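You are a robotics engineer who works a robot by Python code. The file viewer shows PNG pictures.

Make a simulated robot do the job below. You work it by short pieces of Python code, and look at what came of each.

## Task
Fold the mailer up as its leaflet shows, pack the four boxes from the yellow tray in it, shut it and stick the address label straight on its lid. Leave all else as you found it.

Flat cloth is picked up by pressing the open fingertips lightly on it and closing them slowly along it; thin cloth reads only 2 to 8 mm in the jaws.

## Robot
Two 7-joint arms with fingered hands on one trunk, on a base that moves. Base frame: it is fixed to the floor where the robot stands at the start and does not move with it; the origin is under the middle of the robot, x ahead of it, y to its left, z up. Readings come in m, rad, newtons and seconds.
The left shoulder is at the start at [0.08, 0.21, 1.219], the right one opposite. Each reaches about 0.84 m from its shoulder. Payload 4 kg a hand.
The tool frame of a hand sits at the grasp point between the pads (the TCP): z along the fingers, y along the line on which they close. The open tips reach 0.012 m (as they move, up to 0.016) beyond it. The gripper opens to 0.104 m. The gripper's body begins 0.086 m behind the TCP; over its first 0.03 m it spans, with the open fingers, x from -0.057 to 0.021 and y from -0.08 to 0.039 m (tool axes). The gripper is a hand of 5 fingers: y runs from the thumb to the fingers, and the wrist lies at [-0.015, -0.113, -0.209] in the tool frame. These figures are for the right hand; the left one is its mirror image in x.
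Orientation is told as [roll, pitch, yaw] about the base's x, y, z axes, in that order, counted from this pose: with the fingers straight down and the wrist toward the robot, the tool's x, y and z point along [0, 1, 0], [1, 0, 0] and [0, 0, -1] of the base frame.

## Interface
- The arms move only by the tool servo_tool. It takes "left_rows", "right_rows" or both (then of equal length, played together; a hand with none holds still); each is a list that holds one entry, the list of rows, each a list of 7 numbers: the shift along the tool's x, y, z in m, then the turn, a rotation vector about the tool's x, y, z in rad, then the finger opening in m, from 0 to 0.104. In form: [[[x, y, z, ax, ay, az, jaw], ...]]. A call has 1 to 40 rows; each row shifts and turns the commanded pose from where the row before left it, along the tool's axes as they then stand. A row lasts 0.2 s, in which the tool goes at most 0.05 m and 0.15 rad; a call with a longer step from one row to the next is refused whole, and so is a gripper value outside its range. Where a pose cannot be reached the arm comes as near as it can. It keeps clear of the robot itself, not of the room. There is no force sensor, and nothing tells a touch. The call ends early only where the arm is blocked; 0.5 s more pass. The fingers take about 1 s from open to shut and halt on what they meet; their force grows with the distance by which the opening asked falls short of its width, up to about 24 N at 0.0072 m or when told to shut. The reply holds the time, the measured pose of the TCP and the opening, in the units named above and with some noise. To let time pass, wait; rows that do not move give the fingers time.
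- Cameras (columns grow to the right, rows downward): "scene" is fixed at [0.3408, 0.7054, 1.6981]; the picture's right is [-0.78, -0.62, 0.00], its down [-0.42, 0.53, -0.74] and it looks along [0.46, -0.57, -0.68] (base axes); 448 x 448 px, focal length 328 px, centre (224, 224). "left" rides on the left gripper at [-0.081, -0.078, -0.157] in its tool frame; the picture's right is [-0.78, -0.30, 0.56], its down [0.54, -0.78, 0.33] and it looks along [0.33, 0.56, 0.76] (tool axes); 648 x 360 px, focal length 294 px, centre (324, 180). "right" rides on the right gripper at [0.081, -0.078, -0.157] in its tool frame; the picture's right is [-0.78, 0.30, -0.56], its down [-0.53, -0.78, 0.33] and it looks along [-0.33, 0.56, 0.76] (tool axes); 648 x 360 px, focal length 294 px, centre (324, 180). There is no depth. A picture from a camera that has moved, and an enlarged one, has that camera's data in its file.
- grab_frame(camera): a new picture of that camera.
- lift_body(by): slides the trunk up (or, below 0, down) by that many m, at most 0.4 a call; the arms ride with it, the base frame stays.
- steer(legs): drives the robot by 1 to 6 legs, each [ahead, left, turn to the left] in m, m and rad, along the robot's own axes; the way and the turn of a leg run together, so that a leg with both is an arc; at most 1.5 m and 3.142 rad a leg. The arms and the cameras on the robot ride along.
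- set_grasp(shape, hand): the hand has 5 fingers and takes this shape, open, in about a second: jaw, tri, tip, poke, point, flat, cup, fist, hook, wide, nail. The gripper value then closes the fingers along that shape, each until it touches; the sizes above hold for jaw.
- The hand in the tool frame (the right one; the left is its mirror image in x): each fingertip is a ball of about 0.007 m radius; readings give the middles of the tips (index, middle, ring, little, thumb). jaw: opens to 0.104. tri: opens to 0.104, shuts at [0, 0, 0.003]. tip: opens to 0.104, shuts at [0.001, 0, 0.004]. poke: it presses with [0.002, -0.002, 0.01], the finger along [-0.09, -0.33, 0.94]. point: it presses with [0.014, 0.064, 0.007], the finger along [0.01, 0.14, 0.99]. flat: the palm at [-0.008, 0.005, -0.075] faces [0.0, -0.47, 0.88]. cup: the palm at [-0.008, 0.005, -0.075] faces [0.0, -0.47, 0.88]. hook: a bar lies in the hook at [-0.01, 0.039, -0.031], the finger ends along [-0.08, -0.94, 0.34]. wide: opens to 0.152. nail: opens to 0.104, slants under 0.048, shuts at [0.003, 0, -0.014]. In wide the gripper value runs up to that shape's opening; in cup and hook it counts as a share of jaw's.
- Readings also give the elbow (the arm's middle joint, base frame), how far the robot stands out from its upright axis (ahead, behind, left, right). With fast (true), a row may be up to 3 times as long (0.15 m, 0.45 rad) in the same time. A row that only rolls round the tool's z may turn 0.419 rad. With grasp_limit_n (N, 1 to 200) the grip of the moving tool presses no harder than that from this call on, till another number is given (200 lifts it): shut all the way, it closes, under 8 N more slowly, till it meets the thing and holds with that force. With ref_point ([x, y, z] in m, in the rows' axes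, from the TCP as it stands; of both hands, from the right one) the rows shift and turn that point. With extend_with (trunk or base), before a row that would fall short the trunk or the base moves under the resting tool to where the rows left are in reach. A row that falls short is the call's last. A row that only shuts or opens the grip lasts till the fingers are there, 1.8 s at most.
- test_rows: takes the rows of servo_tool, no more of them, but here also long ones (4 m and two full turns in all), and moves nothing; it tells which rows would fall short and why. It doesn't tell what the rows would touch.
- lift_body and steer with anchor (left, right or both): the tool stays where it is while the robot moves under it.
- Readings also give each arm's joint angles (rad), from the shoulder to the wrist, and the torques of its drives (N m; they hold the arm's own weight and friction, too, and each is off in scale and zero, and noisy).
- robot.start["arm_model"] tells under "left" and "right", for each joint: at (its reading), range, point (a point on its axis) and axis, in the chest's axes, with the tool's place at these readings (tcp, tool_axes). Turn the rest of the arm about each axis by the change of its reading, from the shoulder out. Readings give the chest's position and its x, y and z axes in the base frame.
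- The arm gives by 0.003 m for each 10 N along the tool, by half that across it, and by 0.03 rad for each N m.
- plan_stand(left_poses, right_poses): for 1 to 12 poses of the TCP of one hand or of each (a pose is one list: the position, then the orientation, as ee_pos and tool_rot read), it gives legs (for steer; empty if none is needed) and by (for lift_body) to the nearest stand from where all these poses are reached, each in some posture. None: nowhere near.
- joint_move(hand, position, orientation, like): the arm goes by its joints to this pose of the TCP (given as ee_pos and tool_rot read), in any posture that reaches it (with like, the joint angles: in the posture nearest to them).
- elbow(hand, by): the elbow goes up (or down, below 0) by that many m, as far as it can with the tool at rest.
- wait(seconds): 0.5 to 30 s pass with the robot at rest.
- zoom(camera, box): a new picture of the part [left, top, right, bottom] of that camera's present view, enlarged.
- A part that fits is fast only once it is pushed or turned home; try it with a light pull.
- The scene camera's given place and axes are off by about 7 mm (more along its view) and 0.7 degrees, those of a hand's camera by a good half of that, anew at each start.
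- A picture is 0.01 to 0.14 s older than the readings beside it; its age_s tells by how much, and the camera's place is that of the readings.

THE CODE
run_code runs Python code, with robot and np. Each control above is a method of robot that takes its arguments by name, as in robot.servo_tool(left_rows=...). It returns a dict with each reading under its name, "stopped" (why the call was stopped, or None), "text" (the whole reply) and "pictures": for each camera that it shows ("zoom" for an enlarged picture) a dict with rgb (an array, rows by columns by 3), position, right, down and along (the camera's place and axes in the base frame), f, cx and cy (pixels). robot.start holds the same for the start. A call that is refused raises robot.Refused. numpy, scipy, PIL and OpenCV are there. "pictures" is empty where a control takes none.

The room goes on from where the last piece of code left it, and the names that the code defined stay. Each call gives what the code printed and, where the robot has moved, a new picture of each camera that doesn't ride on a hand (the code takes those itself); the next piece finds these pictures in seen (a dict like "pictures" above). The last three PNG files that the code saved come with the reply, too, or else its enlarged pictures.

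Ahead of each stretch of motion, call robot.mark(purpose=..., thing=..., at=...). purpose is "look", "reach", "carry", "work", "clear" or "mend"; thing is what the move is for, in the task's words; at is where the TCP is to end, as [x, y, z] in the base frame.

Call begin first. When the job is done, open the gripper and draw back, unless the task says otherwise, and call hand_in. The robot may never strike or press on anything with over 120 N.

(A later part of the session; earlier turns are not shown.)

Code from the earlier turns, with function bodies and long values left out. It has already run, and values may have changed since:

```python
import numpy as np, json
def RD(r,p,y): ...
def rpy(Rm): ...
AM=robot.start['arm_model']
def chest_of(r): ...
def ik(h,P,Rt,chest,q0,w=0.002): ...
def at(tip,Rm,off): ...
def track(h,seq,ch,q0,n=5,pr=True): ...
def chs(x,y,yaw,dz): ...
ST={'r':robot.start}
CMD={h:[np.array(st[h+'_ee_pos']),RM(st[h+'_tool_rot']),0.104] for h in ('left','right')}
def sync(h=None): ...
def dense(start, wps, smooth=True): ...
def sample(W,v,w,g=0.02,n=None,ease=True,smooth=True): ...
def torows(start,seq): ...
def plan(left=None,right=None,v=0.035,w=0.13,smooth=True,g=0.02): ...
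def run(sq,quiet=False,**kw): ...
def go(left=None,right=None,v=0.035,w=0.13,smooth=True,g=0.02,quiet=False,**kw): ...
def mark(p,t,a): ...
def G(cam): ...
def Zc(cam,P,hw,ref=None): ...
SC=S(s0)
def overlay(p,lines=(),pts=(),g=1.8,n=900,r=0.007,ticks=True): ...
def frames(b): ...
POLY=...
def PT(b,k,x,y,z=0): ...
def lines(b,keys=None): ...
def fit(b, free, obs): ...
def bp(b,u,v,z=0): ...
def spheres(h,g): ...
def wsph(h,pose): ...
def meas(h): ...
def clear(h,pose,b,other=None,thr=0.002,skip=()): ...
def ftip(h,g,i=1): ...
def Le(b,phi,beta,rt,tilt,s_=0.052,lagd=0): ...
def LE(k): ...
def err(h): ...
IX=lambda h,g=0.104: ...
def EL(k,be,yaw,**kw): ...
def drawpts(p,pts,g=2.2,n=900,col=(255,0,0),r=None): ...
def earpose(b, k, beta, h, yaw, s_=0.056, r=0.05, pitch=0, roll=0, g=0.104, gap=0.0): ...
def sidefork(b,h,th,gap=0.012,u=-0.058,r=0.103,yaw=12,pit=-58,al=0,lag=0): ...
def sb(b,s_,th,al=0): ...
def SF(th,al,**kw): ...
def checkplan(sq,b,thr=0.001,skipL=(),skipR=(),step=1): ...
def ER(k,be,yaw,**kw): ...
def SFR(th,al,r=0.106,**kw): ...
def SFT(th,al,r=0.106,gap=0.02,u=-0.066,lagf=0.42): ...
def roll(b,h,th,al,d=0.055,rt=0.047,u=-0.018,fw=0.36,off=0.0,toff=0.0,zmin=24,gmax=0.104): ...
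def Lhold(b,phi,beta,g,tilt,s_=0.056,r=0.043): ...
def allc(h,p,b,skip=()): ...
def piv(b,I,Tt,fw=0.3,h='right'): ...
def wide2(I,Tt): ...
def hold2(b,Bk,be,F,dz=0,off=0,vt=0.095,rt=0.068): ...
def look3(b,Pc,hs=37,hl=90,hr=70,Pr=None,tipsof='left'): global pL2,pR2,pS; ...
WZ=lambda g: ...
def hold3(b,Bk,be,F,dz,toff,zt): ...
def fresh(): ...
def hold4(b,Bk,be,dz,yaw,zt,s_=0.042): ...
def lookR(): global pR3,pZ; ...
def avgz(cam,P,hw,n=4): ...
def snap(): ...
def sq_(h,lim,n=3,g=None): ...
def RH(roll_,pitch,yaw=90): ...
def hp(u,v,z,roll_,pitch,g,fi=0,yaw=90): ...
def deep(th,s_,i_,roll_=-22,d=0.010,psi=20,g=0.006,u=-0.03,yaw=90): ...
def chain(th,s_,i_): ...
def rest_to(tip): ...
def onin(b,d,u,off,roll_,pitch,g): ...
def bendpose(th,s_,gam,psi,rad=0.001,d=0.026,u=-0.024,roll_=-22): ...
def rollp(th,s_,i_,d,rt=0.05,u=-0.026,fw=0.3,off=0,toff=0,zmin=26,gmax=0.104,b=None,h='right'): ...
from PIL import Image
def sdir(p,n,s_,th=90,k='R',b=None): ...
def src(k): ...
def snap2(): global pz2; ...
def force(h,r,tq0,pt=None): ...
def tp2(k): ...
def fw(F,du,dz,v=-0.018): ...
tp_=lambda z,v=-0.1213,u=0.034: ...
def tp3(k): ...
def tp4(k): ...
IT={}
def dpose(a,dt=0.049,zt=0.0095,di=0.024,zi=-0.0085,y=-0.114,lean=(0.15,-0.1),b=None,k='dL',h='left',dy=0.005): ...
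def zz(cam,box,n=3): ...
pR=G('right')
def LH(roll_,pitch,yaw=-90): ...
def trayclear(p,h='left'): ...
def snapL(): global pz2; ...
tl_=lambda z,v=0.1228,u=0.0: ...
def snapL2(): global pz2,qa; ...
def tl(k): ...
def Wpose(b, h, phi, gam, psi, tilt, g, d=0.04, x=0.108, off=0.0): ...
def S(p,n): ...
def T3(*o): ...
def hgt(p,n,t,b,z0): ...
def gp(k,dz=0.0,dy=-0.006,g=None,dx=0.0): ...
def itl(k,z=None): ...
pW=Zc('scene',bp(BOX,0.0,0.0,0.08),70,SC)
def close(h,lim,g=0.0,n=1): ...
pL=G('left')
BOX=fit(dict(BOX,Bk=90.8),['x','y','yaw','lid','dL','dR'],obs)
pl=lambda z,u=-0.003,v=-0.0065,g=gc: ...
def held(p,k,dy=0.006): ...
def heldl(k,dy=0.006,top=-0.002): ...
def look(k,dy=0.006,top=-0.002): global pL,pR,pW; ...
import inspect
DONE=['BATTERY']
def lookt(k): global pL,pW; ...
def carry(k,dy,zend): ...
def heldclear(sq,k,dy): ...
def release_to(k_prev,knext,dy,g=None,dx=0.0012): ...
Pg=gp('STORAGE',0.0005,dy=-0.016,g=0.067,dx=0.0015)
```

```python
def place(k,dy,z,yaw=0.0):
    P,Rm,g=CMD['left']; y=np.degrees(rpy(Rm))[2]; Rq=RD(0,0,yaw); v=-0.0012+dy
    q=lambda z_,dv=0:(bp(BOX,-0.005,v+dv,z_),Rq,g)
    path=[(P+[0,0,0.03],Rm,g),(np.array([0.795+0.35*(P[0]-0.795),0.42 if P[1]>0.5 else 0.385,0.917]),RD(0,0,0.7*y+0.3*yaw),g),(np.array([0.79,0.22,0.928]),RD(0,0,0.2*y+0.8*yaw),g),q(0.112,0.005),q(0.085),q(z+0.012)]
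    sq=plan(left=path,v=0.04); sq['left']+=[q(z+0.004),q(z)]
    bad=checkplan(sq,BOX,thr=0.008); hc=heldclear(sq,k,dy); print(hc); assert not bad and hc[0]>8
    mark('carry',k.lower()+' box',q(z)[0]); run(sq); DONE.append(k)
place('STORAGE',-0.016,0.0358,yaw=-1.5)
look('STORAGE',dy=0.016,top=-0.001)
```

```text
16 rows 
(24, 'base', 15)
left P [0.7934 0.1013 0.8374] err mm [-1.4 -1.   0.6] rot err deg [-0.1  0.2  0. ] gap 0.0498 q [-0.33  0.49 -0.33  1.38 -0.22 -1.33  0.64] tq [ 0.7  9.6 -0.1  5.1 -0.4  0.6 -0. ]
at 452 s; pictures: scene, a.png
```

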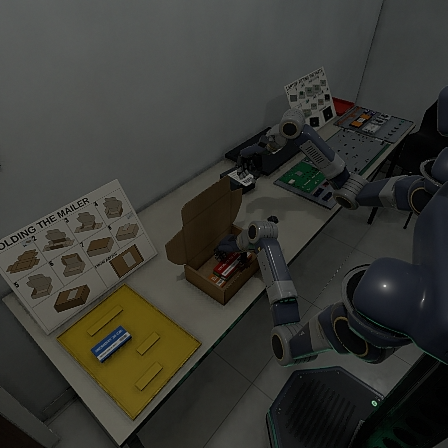

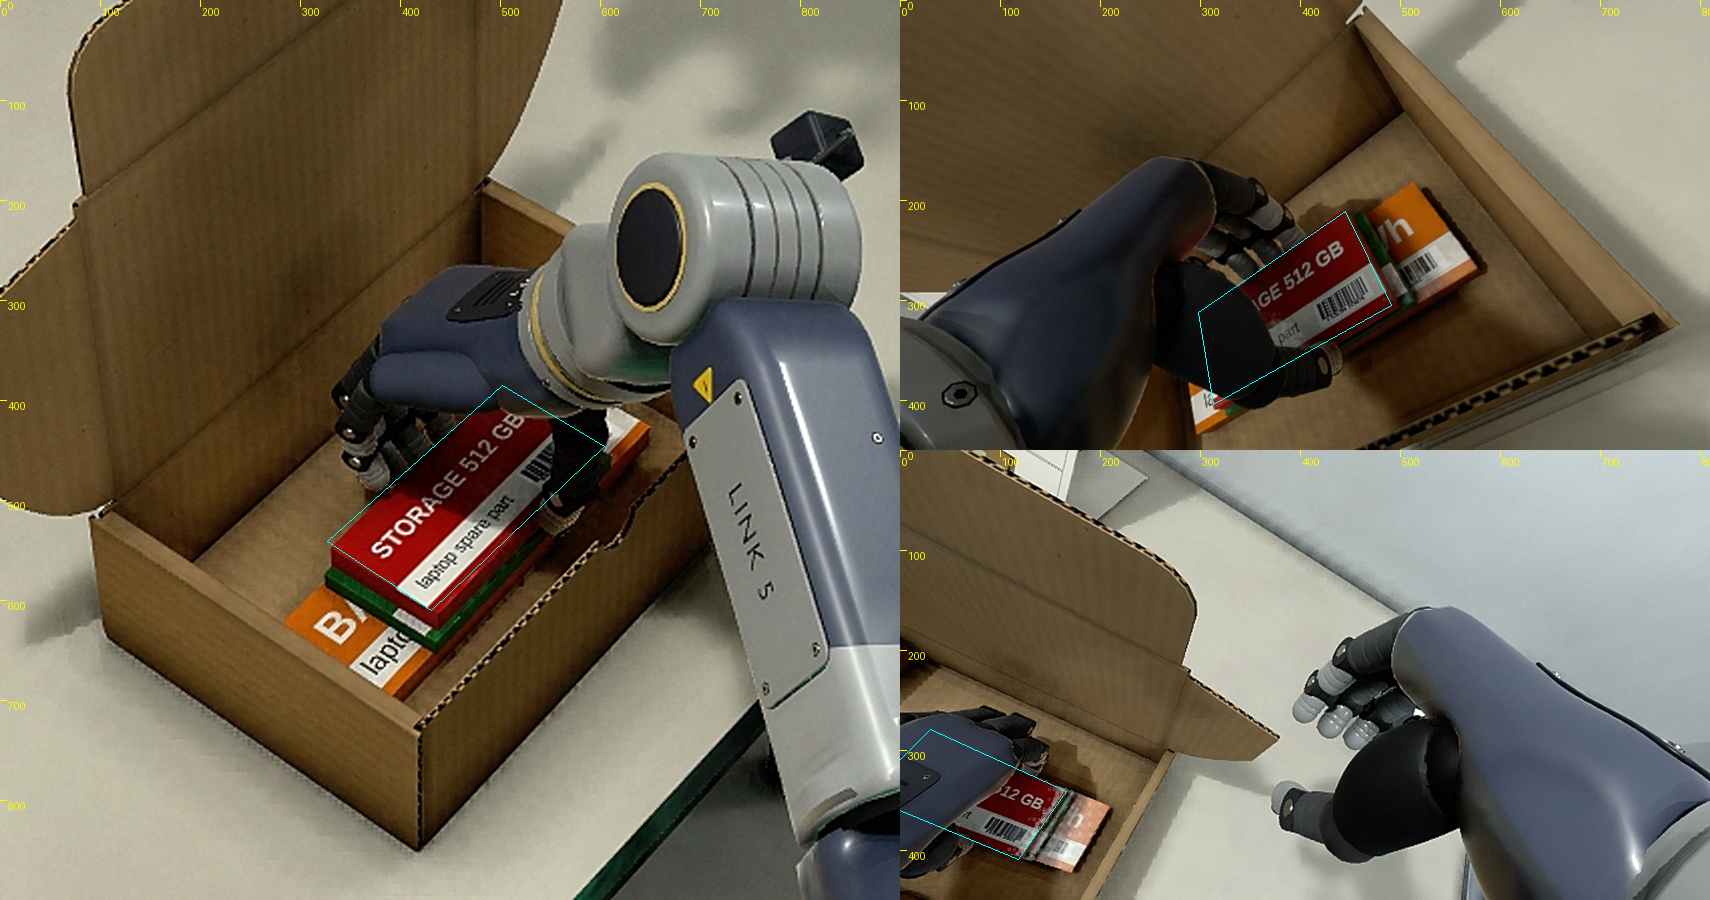

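```python
release_to('storage box','MEMORY',-0.004,g=0.066)
lookt('MEMORY')
```

```text
15 rows 
left P [0.879  0.5451 0.8522] err mm [-0.7 -0.1 -0.6] rot err deg [ 0.1 -0.   0.1] gap 0.0678 q [ 0.49  0.75  0.02  1.01  0.33 -1.21 -0.58] tq [ 0.9 13.1 -0.3  6.8  0.2  0.6 -0. ]
at 459 s; pictures: scene, a.png
```

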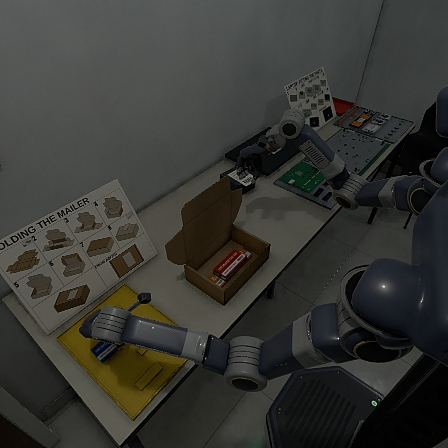

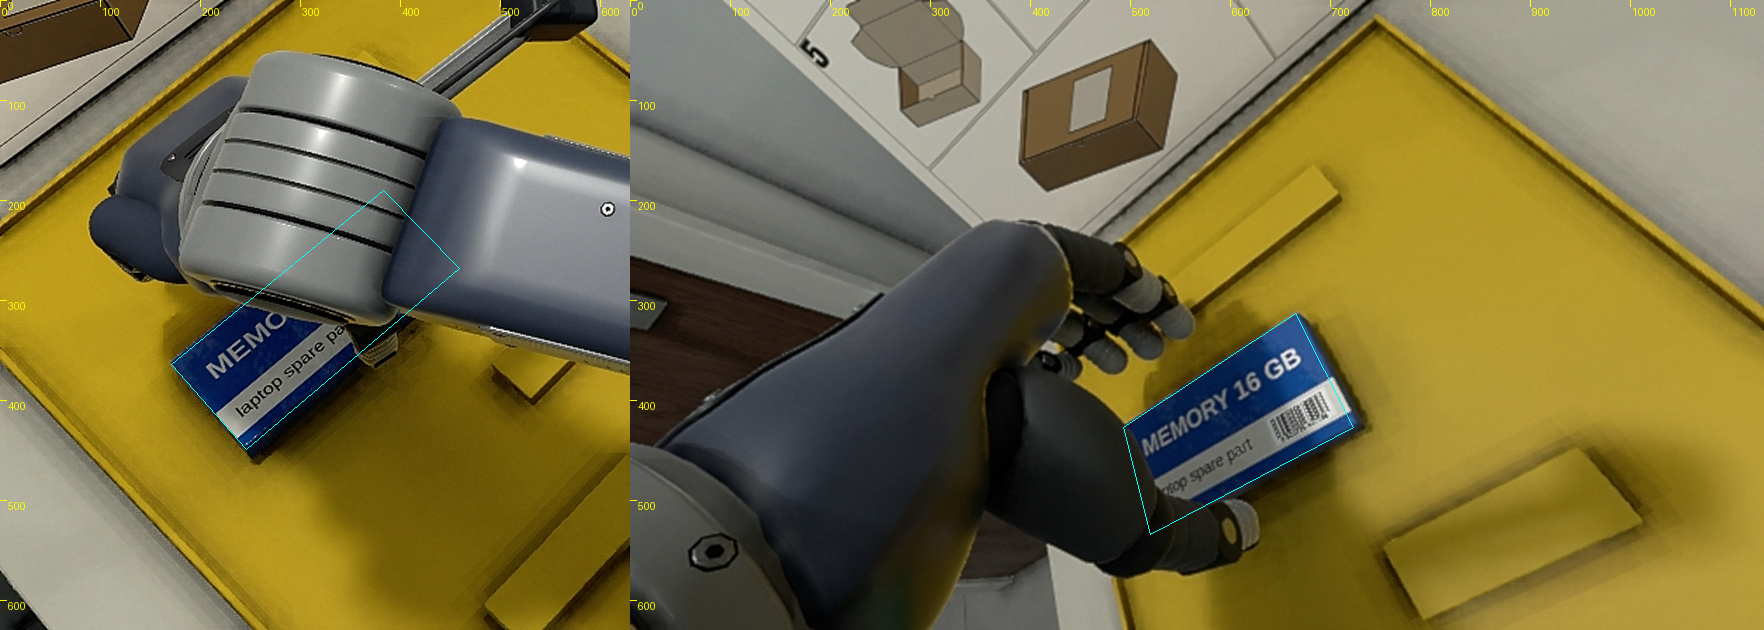

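```python
Pg=gp('MEMORY',0.0,dy=-0.004,g=0.066,dx=0.001)
mark('reach','memory box',Pg[0]); go(left=[Pg],v=0.02)
close('left',10,0.040); print(meas('left')[0]); lookt('MEMORY')
```

```text
left P [0.879  0.5447 0.8218] err mm [-0.5 -0.5 -0.9] rot err deg [ 0.1 -0.   0.1] gap 0.0678 q [ 0.49  0.73  0.03  0.94  0.34 -1.13 -0.61] tq [ 0.8 13.  -0.4  6.9  0.2  0.6 -0. ]
gap 0.0462 [[-0.0064, 0.03, 0.0046], [0.0104, 0.0305, 0.0036], [0.0276, 0.0299, 0.0], [0.0425, 0.0272, -0.0124], [-0.0012, -0.0314, 0.0034]] [-0.0007 -0.0007 -0.0009]
[0.8788 0.5445 0.8218]
at 461 s; pictures: scene, a.png
```

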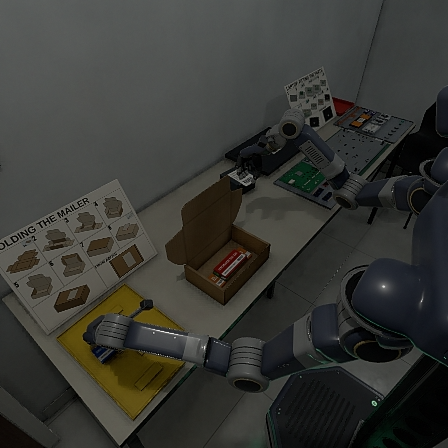

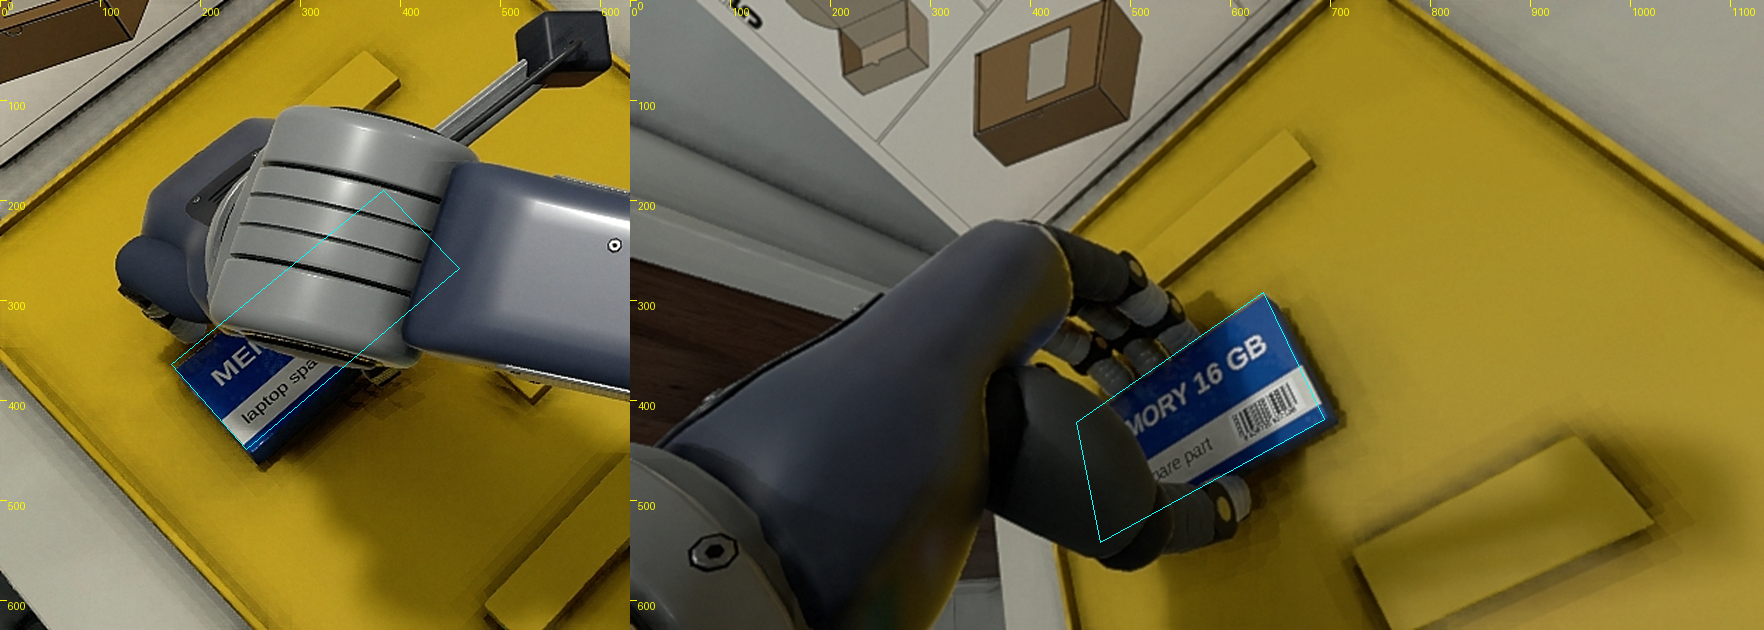

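```python
place('MEMORY',-0.004,0.0452,yaw=-0.5)
look('MEMORY',dy=0.004,top=-0.001)
```

```text
18 rows 
(33, 'base', 17)
left P [0.7938 0.112  0.8485] err mm [-1.  -2.3  2.3] rot err deg [-0.1 -0.7 -0.2] gap 0.0448 q [-0.31  0.48 -0.33  1.44 -0.22 -1.35  0.62] tq [ 1.7  8.   0.2  4.6 -0.5  0.1 -0.1]
at 465 s; pictures: scene, a.png
```

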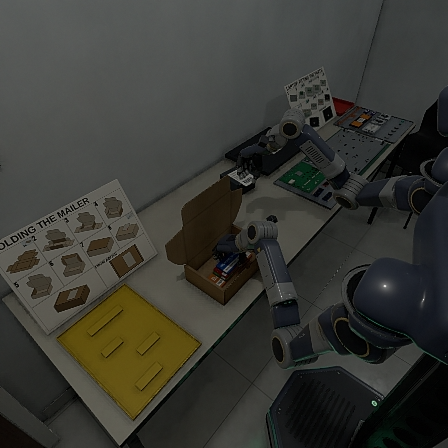

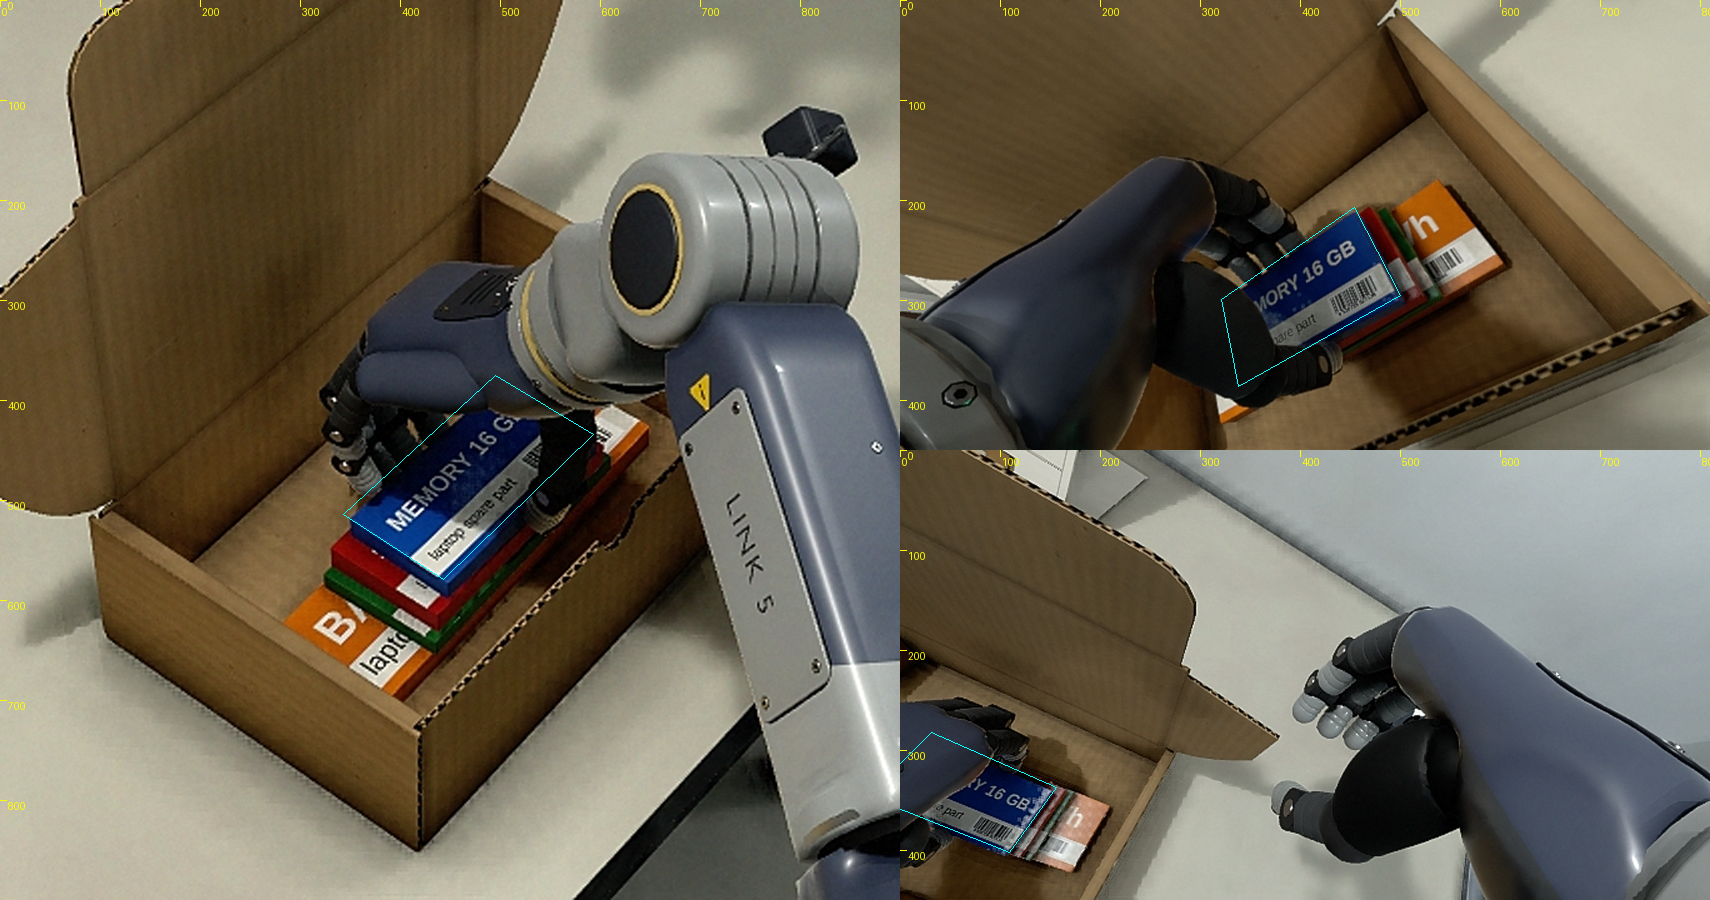

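```python
p=zz('scene',[0,170,170,340]) if False else robot.zoom(camera='scene',box=[0,170,170,340])['pictures']['zoom']
Image.fromarray(np.clip(p['rgb']*2.2,0,255).astype(np.uint8)).resize((1200,1200),Image.LANCZOS).save('a.png')
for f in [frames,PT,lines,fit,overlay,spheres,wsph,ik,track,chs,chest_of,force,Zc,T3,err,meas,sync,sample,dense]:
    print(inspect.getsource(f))
print({k:np.round(v,4).tolist() for k,v in POLY.items()})
```

```text
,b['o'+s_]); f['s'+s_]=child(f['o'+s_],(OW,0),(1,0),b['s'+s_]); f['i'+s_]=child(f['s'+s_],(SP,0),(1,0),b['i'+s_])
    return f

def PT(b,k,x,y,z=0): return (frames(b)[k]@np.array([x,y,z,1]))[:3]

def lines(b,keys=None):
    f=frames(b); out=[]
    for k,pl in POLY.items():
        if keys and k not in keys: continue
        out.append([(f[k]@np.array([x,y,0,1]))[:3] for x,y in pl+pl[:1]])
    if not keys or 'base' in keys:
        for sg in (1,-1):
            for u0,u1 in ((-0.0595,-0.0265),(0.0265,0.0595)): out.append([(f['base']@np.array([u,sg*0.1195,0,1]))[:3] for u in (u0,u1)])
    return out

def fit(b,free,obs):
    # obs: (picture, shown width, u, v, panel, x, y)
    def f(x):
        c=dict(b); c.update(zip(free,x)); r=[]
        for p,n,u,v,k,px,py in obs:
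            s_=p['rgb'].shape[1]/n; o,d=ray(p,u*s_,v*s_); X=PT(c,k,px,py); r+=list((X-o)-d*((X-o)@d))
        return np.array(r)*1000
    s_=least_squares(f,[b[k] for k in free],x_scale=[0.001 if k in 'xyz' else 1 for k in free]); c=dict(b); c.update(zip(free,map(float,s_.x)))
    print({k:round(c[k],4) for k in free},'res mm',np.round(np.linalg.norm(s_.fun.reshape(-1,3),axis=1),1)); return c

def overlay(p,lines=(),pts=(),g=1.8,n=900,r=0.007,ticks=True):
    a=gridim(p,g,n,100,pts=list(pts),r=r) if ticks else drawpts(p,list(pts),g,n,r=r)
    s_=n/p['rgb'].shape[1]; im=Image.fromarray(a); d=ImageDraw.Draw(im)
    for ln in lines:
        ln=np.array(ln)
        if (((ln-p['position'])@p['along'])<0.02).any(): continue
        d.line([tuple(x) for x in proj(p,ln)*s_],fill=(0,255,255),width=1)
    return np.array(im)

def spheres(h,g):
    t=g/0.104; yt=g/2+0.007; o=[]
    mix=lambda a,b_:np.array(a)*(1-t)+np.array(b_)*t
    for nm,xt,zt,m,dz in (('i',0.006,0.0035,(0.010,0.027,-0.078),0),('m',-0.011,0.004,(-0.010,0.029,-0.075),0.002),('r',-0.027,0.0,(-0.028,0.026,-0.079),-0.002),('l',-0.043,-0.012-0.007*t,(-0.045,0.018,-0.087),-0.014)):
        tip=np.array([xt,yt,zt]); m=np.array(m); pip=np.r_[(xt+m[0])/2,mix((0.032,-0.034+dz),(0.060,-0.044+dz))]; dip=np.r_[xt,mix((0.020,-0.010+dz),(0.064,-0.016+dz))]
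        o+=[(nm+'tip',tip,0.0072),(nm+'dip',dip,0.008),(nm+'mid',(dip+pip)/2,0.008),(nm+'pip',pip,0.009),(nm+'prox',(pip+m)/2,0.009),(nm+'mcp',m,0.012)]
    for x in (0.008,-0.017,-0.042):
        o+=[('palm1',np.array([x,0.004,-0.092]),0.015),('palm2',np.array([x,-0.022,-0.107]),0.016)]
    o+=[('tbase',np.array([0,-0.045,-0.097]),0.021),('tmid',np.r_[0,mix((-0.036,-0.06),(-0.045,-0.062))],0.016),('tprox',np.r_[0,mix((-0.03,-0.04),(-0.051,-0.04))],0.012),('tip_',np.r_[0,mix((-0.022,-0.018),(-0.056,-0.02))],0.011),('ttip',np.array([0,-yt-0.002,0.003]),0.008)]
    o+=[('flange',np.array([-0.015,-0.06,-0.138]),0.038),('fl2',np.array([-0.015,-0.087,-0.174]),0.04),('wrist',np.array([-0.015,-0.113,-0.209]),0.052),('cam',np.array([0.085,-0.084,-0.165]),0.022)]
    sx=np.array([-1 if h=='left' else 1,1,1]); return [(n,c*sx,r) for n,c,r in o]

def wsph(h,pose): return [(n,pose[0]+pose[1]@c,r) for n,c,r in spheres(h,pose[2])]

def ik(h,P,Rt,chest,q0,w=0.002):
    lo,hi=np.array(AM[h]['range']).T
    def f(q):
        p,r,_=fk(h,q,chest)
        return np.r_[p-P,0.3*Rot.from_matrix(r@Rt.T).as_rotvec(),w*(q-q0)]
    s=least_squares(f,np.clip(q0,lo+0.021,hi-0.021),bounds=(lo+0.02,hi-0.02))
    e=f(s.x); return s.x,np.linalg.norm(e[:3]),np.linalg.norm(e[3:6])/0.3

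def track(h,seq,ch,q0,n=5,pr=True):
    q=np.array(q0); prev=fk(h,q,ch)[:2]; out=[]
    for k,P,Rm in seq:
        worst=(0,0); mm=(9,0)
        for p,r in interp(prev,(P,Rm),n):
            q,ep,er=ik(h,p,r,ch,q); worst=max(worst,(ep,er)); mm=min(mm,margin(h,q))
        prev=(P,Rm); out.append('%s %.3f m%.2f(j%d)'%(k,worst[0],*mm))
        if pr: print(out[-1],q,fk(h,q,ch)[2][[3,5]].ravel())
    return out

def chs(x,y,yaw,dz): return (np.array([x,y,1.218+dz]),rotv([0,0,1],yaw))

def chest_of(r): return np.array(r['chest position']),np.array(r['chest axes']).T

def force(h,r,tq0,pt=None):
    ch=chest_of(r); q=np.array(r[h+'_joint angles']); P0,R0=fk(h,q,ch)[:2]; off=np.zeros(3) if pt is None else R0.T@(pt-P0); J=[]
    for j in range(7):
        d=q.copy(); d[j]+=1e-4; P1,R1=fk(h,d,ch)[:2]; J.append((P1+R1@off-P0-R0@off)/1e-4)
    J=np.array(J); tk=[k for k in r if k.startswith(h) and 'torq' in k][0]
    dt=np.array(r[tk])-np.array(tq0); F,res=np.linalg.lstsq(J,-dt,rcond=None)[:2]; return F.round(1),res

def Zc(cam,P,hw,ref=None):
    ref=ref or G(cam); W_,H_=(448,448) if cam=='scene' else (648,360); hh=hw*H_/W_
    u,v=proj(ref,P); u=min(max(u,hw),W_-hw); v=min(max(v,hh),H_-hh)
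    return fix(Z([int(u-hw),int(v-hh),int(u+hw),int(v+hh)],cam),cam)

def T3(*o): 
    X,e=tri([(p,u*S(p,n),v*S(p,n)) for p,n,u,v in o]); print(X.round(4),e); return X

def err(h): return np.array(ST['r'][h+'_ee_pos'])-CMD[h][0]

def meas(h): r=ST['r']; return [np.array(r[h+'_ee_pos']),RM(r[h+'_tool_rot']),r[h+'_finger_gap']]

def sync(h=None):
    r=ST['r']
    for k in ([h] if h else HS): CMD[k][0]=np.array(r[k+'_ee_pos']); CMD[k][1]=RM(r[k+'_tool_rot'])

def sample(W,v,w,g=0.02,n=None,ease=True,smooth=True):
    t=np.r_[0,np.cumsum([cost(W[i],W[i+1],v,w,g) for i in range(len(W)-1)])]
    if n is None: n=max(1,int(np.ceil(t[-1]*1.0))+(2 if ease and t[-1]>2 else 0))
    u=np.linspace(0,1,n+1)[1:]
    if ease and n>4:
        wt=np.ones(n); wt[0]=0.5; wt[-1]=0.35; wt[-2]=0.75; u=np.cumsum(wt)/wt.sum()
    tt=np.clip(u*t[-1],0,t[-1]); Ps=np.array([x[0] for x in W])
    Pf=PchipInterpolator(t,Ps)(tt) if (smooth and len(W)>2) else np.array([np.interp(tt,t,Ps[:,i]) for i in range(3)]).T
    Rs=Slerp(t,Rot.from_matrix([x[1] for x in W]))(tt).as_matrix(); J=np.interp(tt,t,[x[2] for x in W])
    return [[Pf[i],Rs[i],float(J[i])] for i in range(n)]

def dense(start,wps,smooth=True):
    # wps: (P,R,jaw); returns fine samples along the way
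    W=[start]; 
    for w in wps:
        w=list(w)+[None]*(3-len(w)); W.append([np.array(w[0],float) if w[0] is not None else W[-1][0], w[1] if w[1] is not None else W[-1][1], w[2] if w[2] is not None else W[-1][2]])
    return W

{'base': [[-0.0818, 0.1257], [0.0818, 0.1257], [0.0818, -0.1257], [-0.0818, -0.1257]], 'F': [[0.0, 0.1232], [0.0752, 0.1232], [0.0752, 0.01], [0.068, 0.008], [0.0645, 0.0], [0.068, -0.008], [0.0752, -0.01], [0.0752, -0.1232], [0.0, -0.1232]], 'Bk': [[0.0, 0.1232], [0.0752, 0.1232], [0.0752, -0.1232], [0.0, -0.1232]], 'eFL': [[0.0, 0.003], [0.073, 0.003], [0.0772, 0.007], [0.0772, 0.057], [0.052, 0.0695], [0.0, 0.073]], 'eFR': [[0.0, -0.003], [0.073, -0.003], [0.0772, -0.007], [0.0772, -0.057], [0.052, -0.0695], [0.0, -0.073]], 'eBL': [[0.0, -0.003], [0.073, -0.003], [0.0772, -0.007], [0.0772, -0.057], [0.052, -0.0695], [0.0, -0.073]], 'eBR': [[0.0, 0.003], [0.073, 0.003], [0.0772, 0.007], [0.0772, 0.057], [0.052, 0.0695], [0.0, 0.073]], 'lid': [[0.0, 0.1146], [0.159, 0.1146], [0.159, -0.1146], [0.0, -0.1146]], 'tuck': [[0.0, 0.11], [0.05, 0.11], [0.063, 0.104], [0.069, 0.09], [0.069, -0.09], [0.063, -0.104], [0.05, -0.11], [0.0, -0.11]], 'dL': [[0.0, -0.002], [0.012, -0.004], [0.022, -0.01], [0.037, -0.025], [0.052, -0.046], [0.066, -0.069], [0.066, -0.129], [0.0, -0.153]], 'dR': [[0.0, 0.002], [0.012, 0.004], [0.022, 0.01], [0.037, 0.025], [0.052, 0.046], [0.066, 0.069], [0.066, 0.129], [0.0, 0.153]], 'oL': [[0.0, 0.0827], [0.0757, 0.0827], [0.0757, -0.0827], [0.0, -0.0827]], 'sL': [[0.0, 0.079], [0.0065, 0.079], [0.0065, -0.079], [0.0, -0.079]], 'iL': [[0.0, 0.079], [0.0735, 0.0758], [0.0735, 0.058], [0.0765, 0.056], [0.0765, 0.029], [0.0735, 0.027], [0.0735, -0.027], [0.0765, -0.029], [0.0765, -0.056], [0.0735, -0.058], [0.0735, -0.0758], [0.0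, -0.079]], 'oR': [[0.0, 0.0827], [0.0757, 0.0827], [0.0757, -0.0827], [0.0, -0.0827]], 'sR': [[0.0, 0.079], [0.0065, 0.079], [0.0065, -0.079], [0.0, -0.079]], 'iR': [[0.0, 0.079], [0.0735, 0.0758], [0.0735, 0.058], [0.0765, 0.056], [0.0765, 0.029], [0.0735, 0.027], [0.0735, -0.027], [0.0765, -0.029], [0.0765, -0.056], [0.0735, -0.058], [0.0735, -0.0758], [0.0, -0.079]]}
at 465 s; pictures: a.png
```

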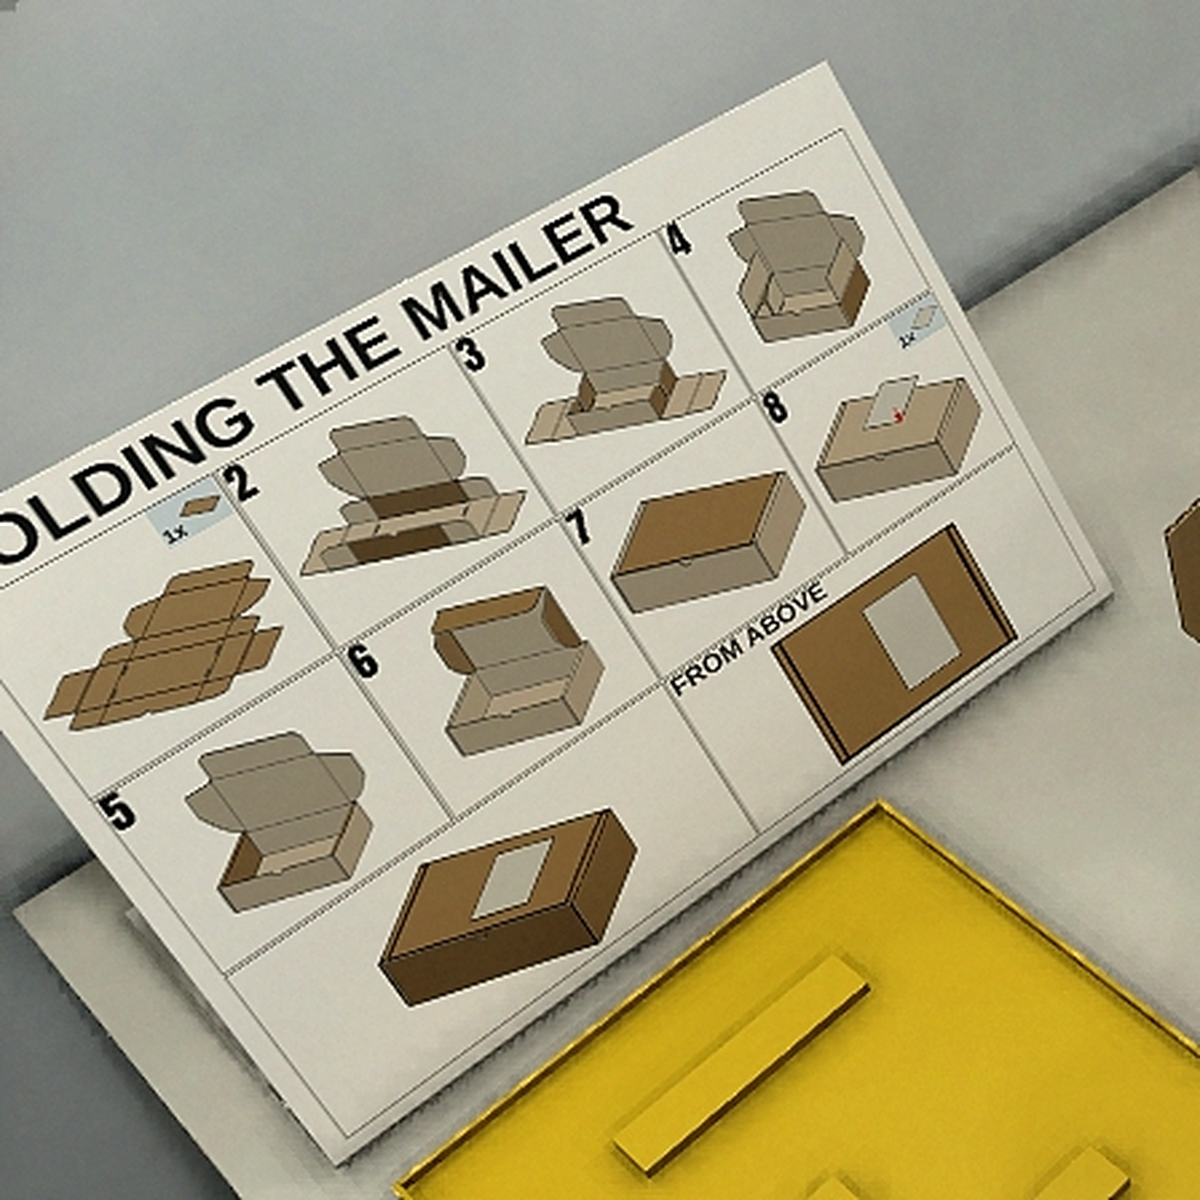

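```python
def view(b=None,hw=75,c=(0.03,0,0.13),keys=None,pts=()):
    global pL,pR,pW
    b=b or BOX
    pL=G('left'); pR=G('right'); pW=Zc('scene',bp(b,*c),hw,SC); hl=lines(b,keys or ['F','Bk','lid','tuck','dL','dR','oL','oR'])
    Image.fromarray(np.hstack([overlay(pW,hl,pts,n=900,g=2.4),np.vstack([overlay(q,hl,pts,n=810,g=1.7) for q in (pL,pR)])])).save('a.png')
view()
def Tpose(b,tau,pitch,g,d=0.045,v=0.012,h='left',gam=None):
    bb=dict(b,tuck=tau) if gam is None else dict(b,tuck=tau,lid=gam+90-b['Bk'])
    f=frames(bb)['tuck']; C=(f@np.array([d,v,0,1]))[:3]; Rm=RD(0,pitch,b['yaw'])
    return (at(C,Rm,np.array([0,0,0.0035])),Rm,g),bb
r=ST['r']; ch=chest_of(r); q0=np.array(r['left_joint angles'])
print(AM['left']['range'])
seq=[('up',np.array([0.80,0.12,0.95]),RD(0,-10,0)),('over',np.array([0.865,0.13,1.125]),RD(0,-20,0))]
for tau,pit in ((0,-15),(25,-33),(50,-52),(75,-72),(100,-92)):
    p,bb=Tpose(BOX,tau,pit,0.003); seq.append((str(tau),p[0],p[1])); print(tau,p[0].round(3),clear('left',p,bb,meas('right'),thr=0.006))
track('left',seq,ch,q0)
```

```text
[[-1.8675, 1.8675], [-1.15192, 2.16421], [-2.56563, 2.56563], [0.03491, 2.56563], [-2.86234, 2.86234], [-2.00713, 2.00713], [-3.00197, 3.00197]]
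0 [0.884 0.131 1.084] tuck:ltip -4, HAND:cam 4
25 [0.863 0.131 1.079] tuck:ltip -2
50 [0.847 0.131 1.067] tuck:ltip -1
75 [0.837 0.131 1.049] tuck:mtip 0
100 [0.836 0.131 1.028] tuck:mtip 0
up 0.000 m0.51(j6) [-0.3071  0.5486 -0.3411  1.6478 -0.2955 -1.4936  0.585 ] [0.4758 0.2961 0.9534 0.6519 0.135  1.1363]
over 0.000 m0.38(j6) [-0.2914  0.9763 -0.2847  1.5564 -0.2359 -1.6268  0.4437] [0.5692 0.2689 1.0353 0.6868 0.145  1.2827]
0 0.000 m0.39(j6) [-0.2798  0.9559 -0.2618  1.4416 -0.1961 -1.5651  0.4446] [0.5661 0.2722 1.0304 0.7198 0.1465 1.2562]
25 0.000 m0.48(j6) [-0.2527  0.6818 -0.3734  1.6996 -0.4268 -1.3083  0.5575] [0.5108 0.2954 0.9746 0.6543 0.1466 1.1928]
50 0.000 m0.77(j6) [-0.2206  0.3868 -0.4642  1.7727 -0.859  -0.9132  0.8427] [0.4363 0.3199 0.9347 0.6122 0.1466 1.1062]
75 0.000 m0.81(j4) [-0.139   0.2048 -0.5542  1.6123 -1.723  -0.6919  1.6333] [0.3855 0.3367 0.9221 0.603  0.1466 1.0054]
100 0.000 m0.51(j5) [-0.033   0.2633 -0.706   1.2404 -2.3477 -1.0368  2.3018] [0.4039 0.3433 0.9256 0.6306 0.1466 0.9073]
at 465 s; pictures: a.png
```

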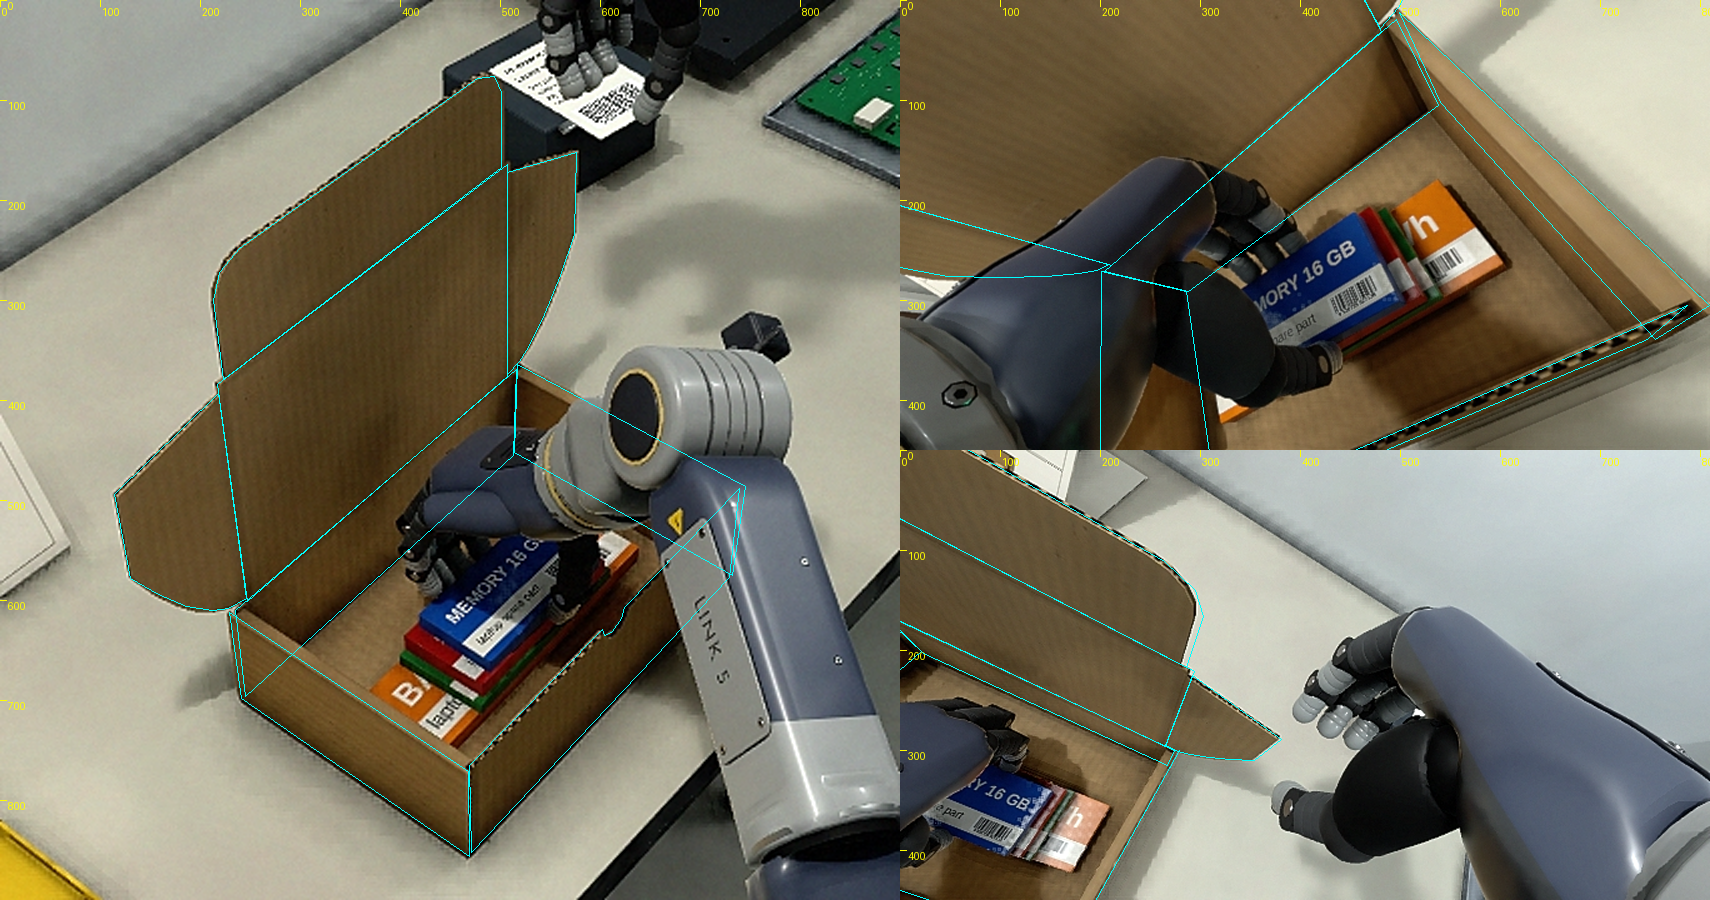

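```python
P,Rm,_=CMD['left']; Pm=meas('left')[0]; Pq=np.array([P[0],P[1],Pm[2]+0.0003])
mark('clear','memory box',Pq); go(left=[(Pq,Rm,0.061)],v=0.02,g=0.011,quiet=True)
TP0,_b=Tpose(BOX,0,-12,0.026,v=0.05)
path=[(Pq+[0,0,0.022],Rm,0.062),(np.array([0.795,0.125,0.96]),RD(0,-8,0),0.05),(np.array([0.812,0.155,1.09]),RD(0,-18,0),0.04),(np.array([0.852,0.168,1.13]),RD(0,-18,0),0.036),(TP0[0]+[-0.002,0,0.035],RD(0,-14,0),0.032),TP0]
sq=plan(left=path,v=0.04); bad=checkplan(sq,BOX,thr=0.005)
print(robot.test_rows(left_rows=[torows(CMD['left'],sq['left'])])['text'][:200])
if not bad:
    mark('reach','tuck flap',TP0[0]); run(sq); view(c=(0.05,0.02,0.2))
```

```text
12 rows 
every row is in reach
left fingertips at the last pose, as now bent (base frame): [[0.92, 0.162, 1.087], [0.92, 0.179, 1.087], [0.92, 0.195, 1.09], [0.916, 0.21, 1.103], [0.845, 0.168, 1.072]]
left P [0.8822 0.1663 1.0827] err mm [-1.5 -3.1 -0.9] rot err deg [ 0.2 -0.1 -0.3] gap 0.0287 q [-0.22  0.96 -0.23  1.49 -0.14 -1.63  0.36] tq [ 0.9 13.4  0.1  4.5 -0.6  1.  -0. ]
at 469 s; pictures: scene, a.png
```

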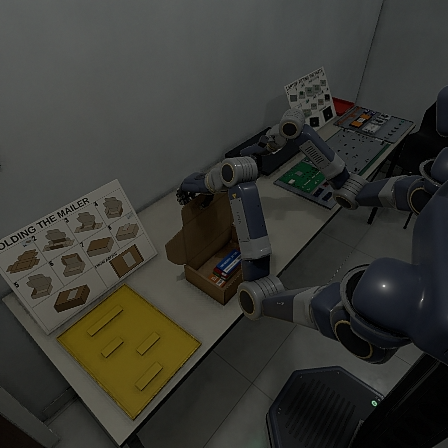

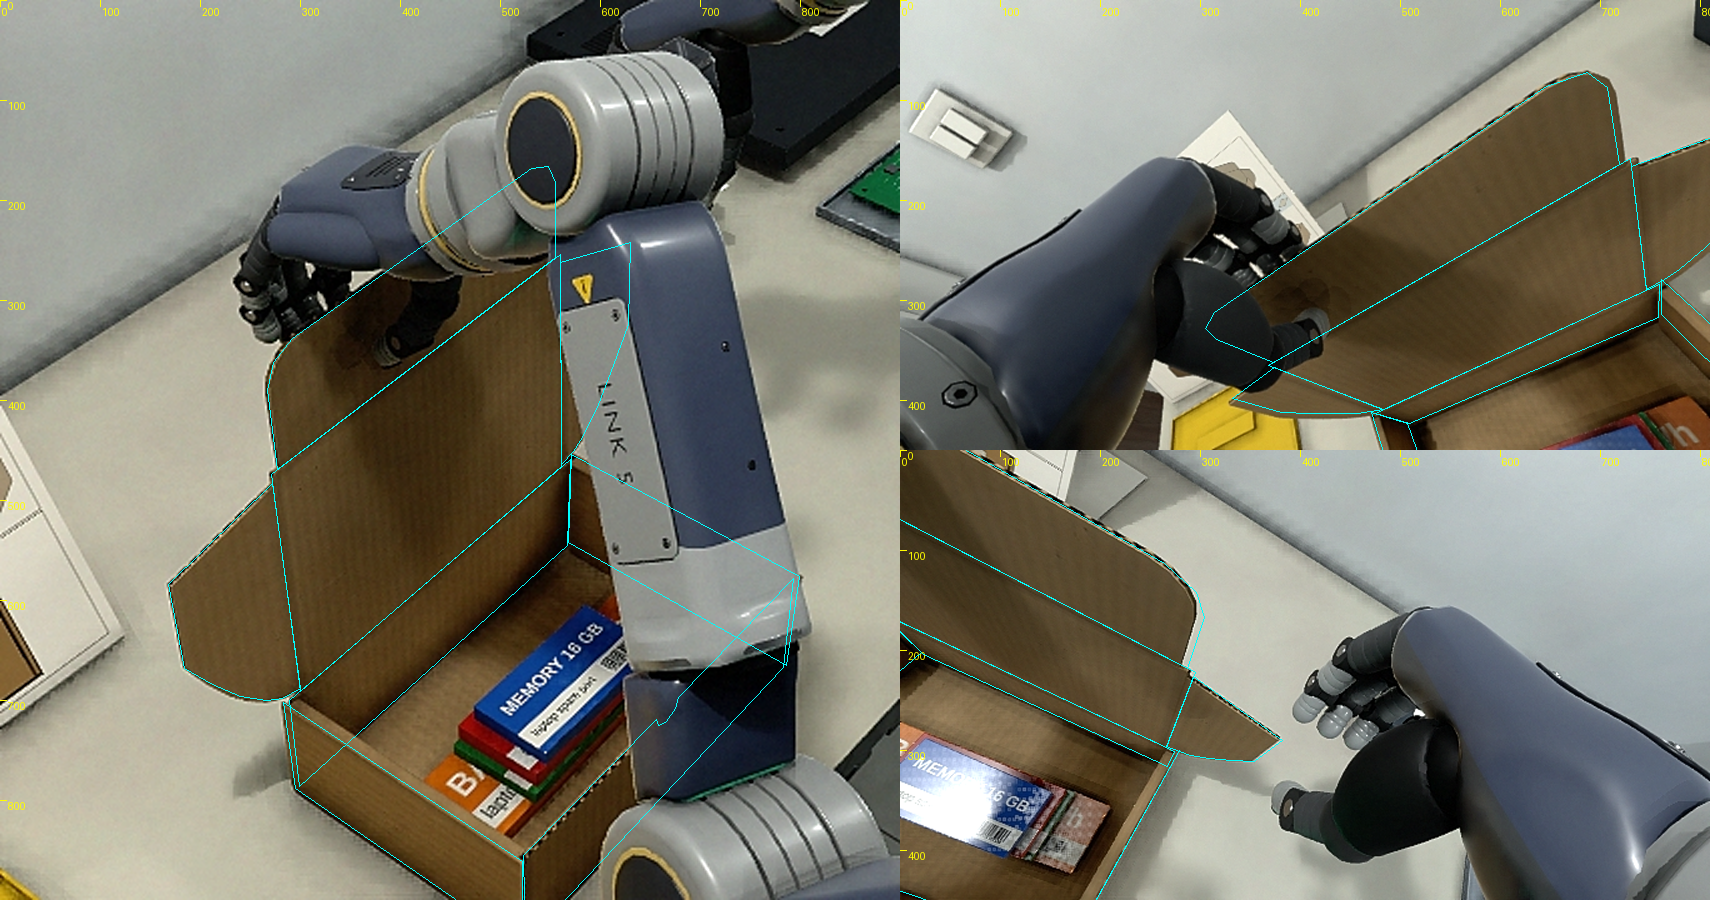

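```python
TQ0=ST['r']['left_joint torques']
mark('work','tuck flap',Tpose(BOX,100,-88,0,v=0.05)[0][0])
close('left',200,0.0)
tp=lambda t,g=0.0:Tpose(BOX,t,-12-0.76*t,g,d=0.0442,v=0.05)[0]
r=go(left=[tp(t) for t in (10,20,30,40,50)],v=0.012,w=0.1)
print(force('left',r,TQ0),r['left_fingertips'])
view(dict(BOX,tuck=50),c=(0.05,0.02,0.16))
```

```text
gap 0.0 [[-0.0061, 0.0047, 0.0041], [0.0119, 0.0049, 0.0037], [0.027, 0.0044, -0.0005], [0.043, 0.0061, -0.0122], [-0.0002, -0.0067, 0.0032]] [-0.0026 -0.0014 -0.0015]
left P [0.8438 0.1677 1.0749] err mm [-3.8 -1.7  8.4] rot err deg [ 0.5 -0.5 -0.5] gap 0.0 q [-0.17  0.35 -0.4   1.88 -0.7  -0.89  0.66] tq [ 0.7  3.8 -0.3  1.2  0.4 -0.3  0.1]
(array([14. , -3.8, 12.7]), array([5.0318])) [[-0.0106, 0.0061, 0.0039], [0.0114, 0.0051, 0.0041], [0.027, 0.0044, -0.0005], [0.0436, 0.0072, -0.0117], [-0.0023, -0.0074, 0.003]]
at 473 s; pictures: scene, a.png
```

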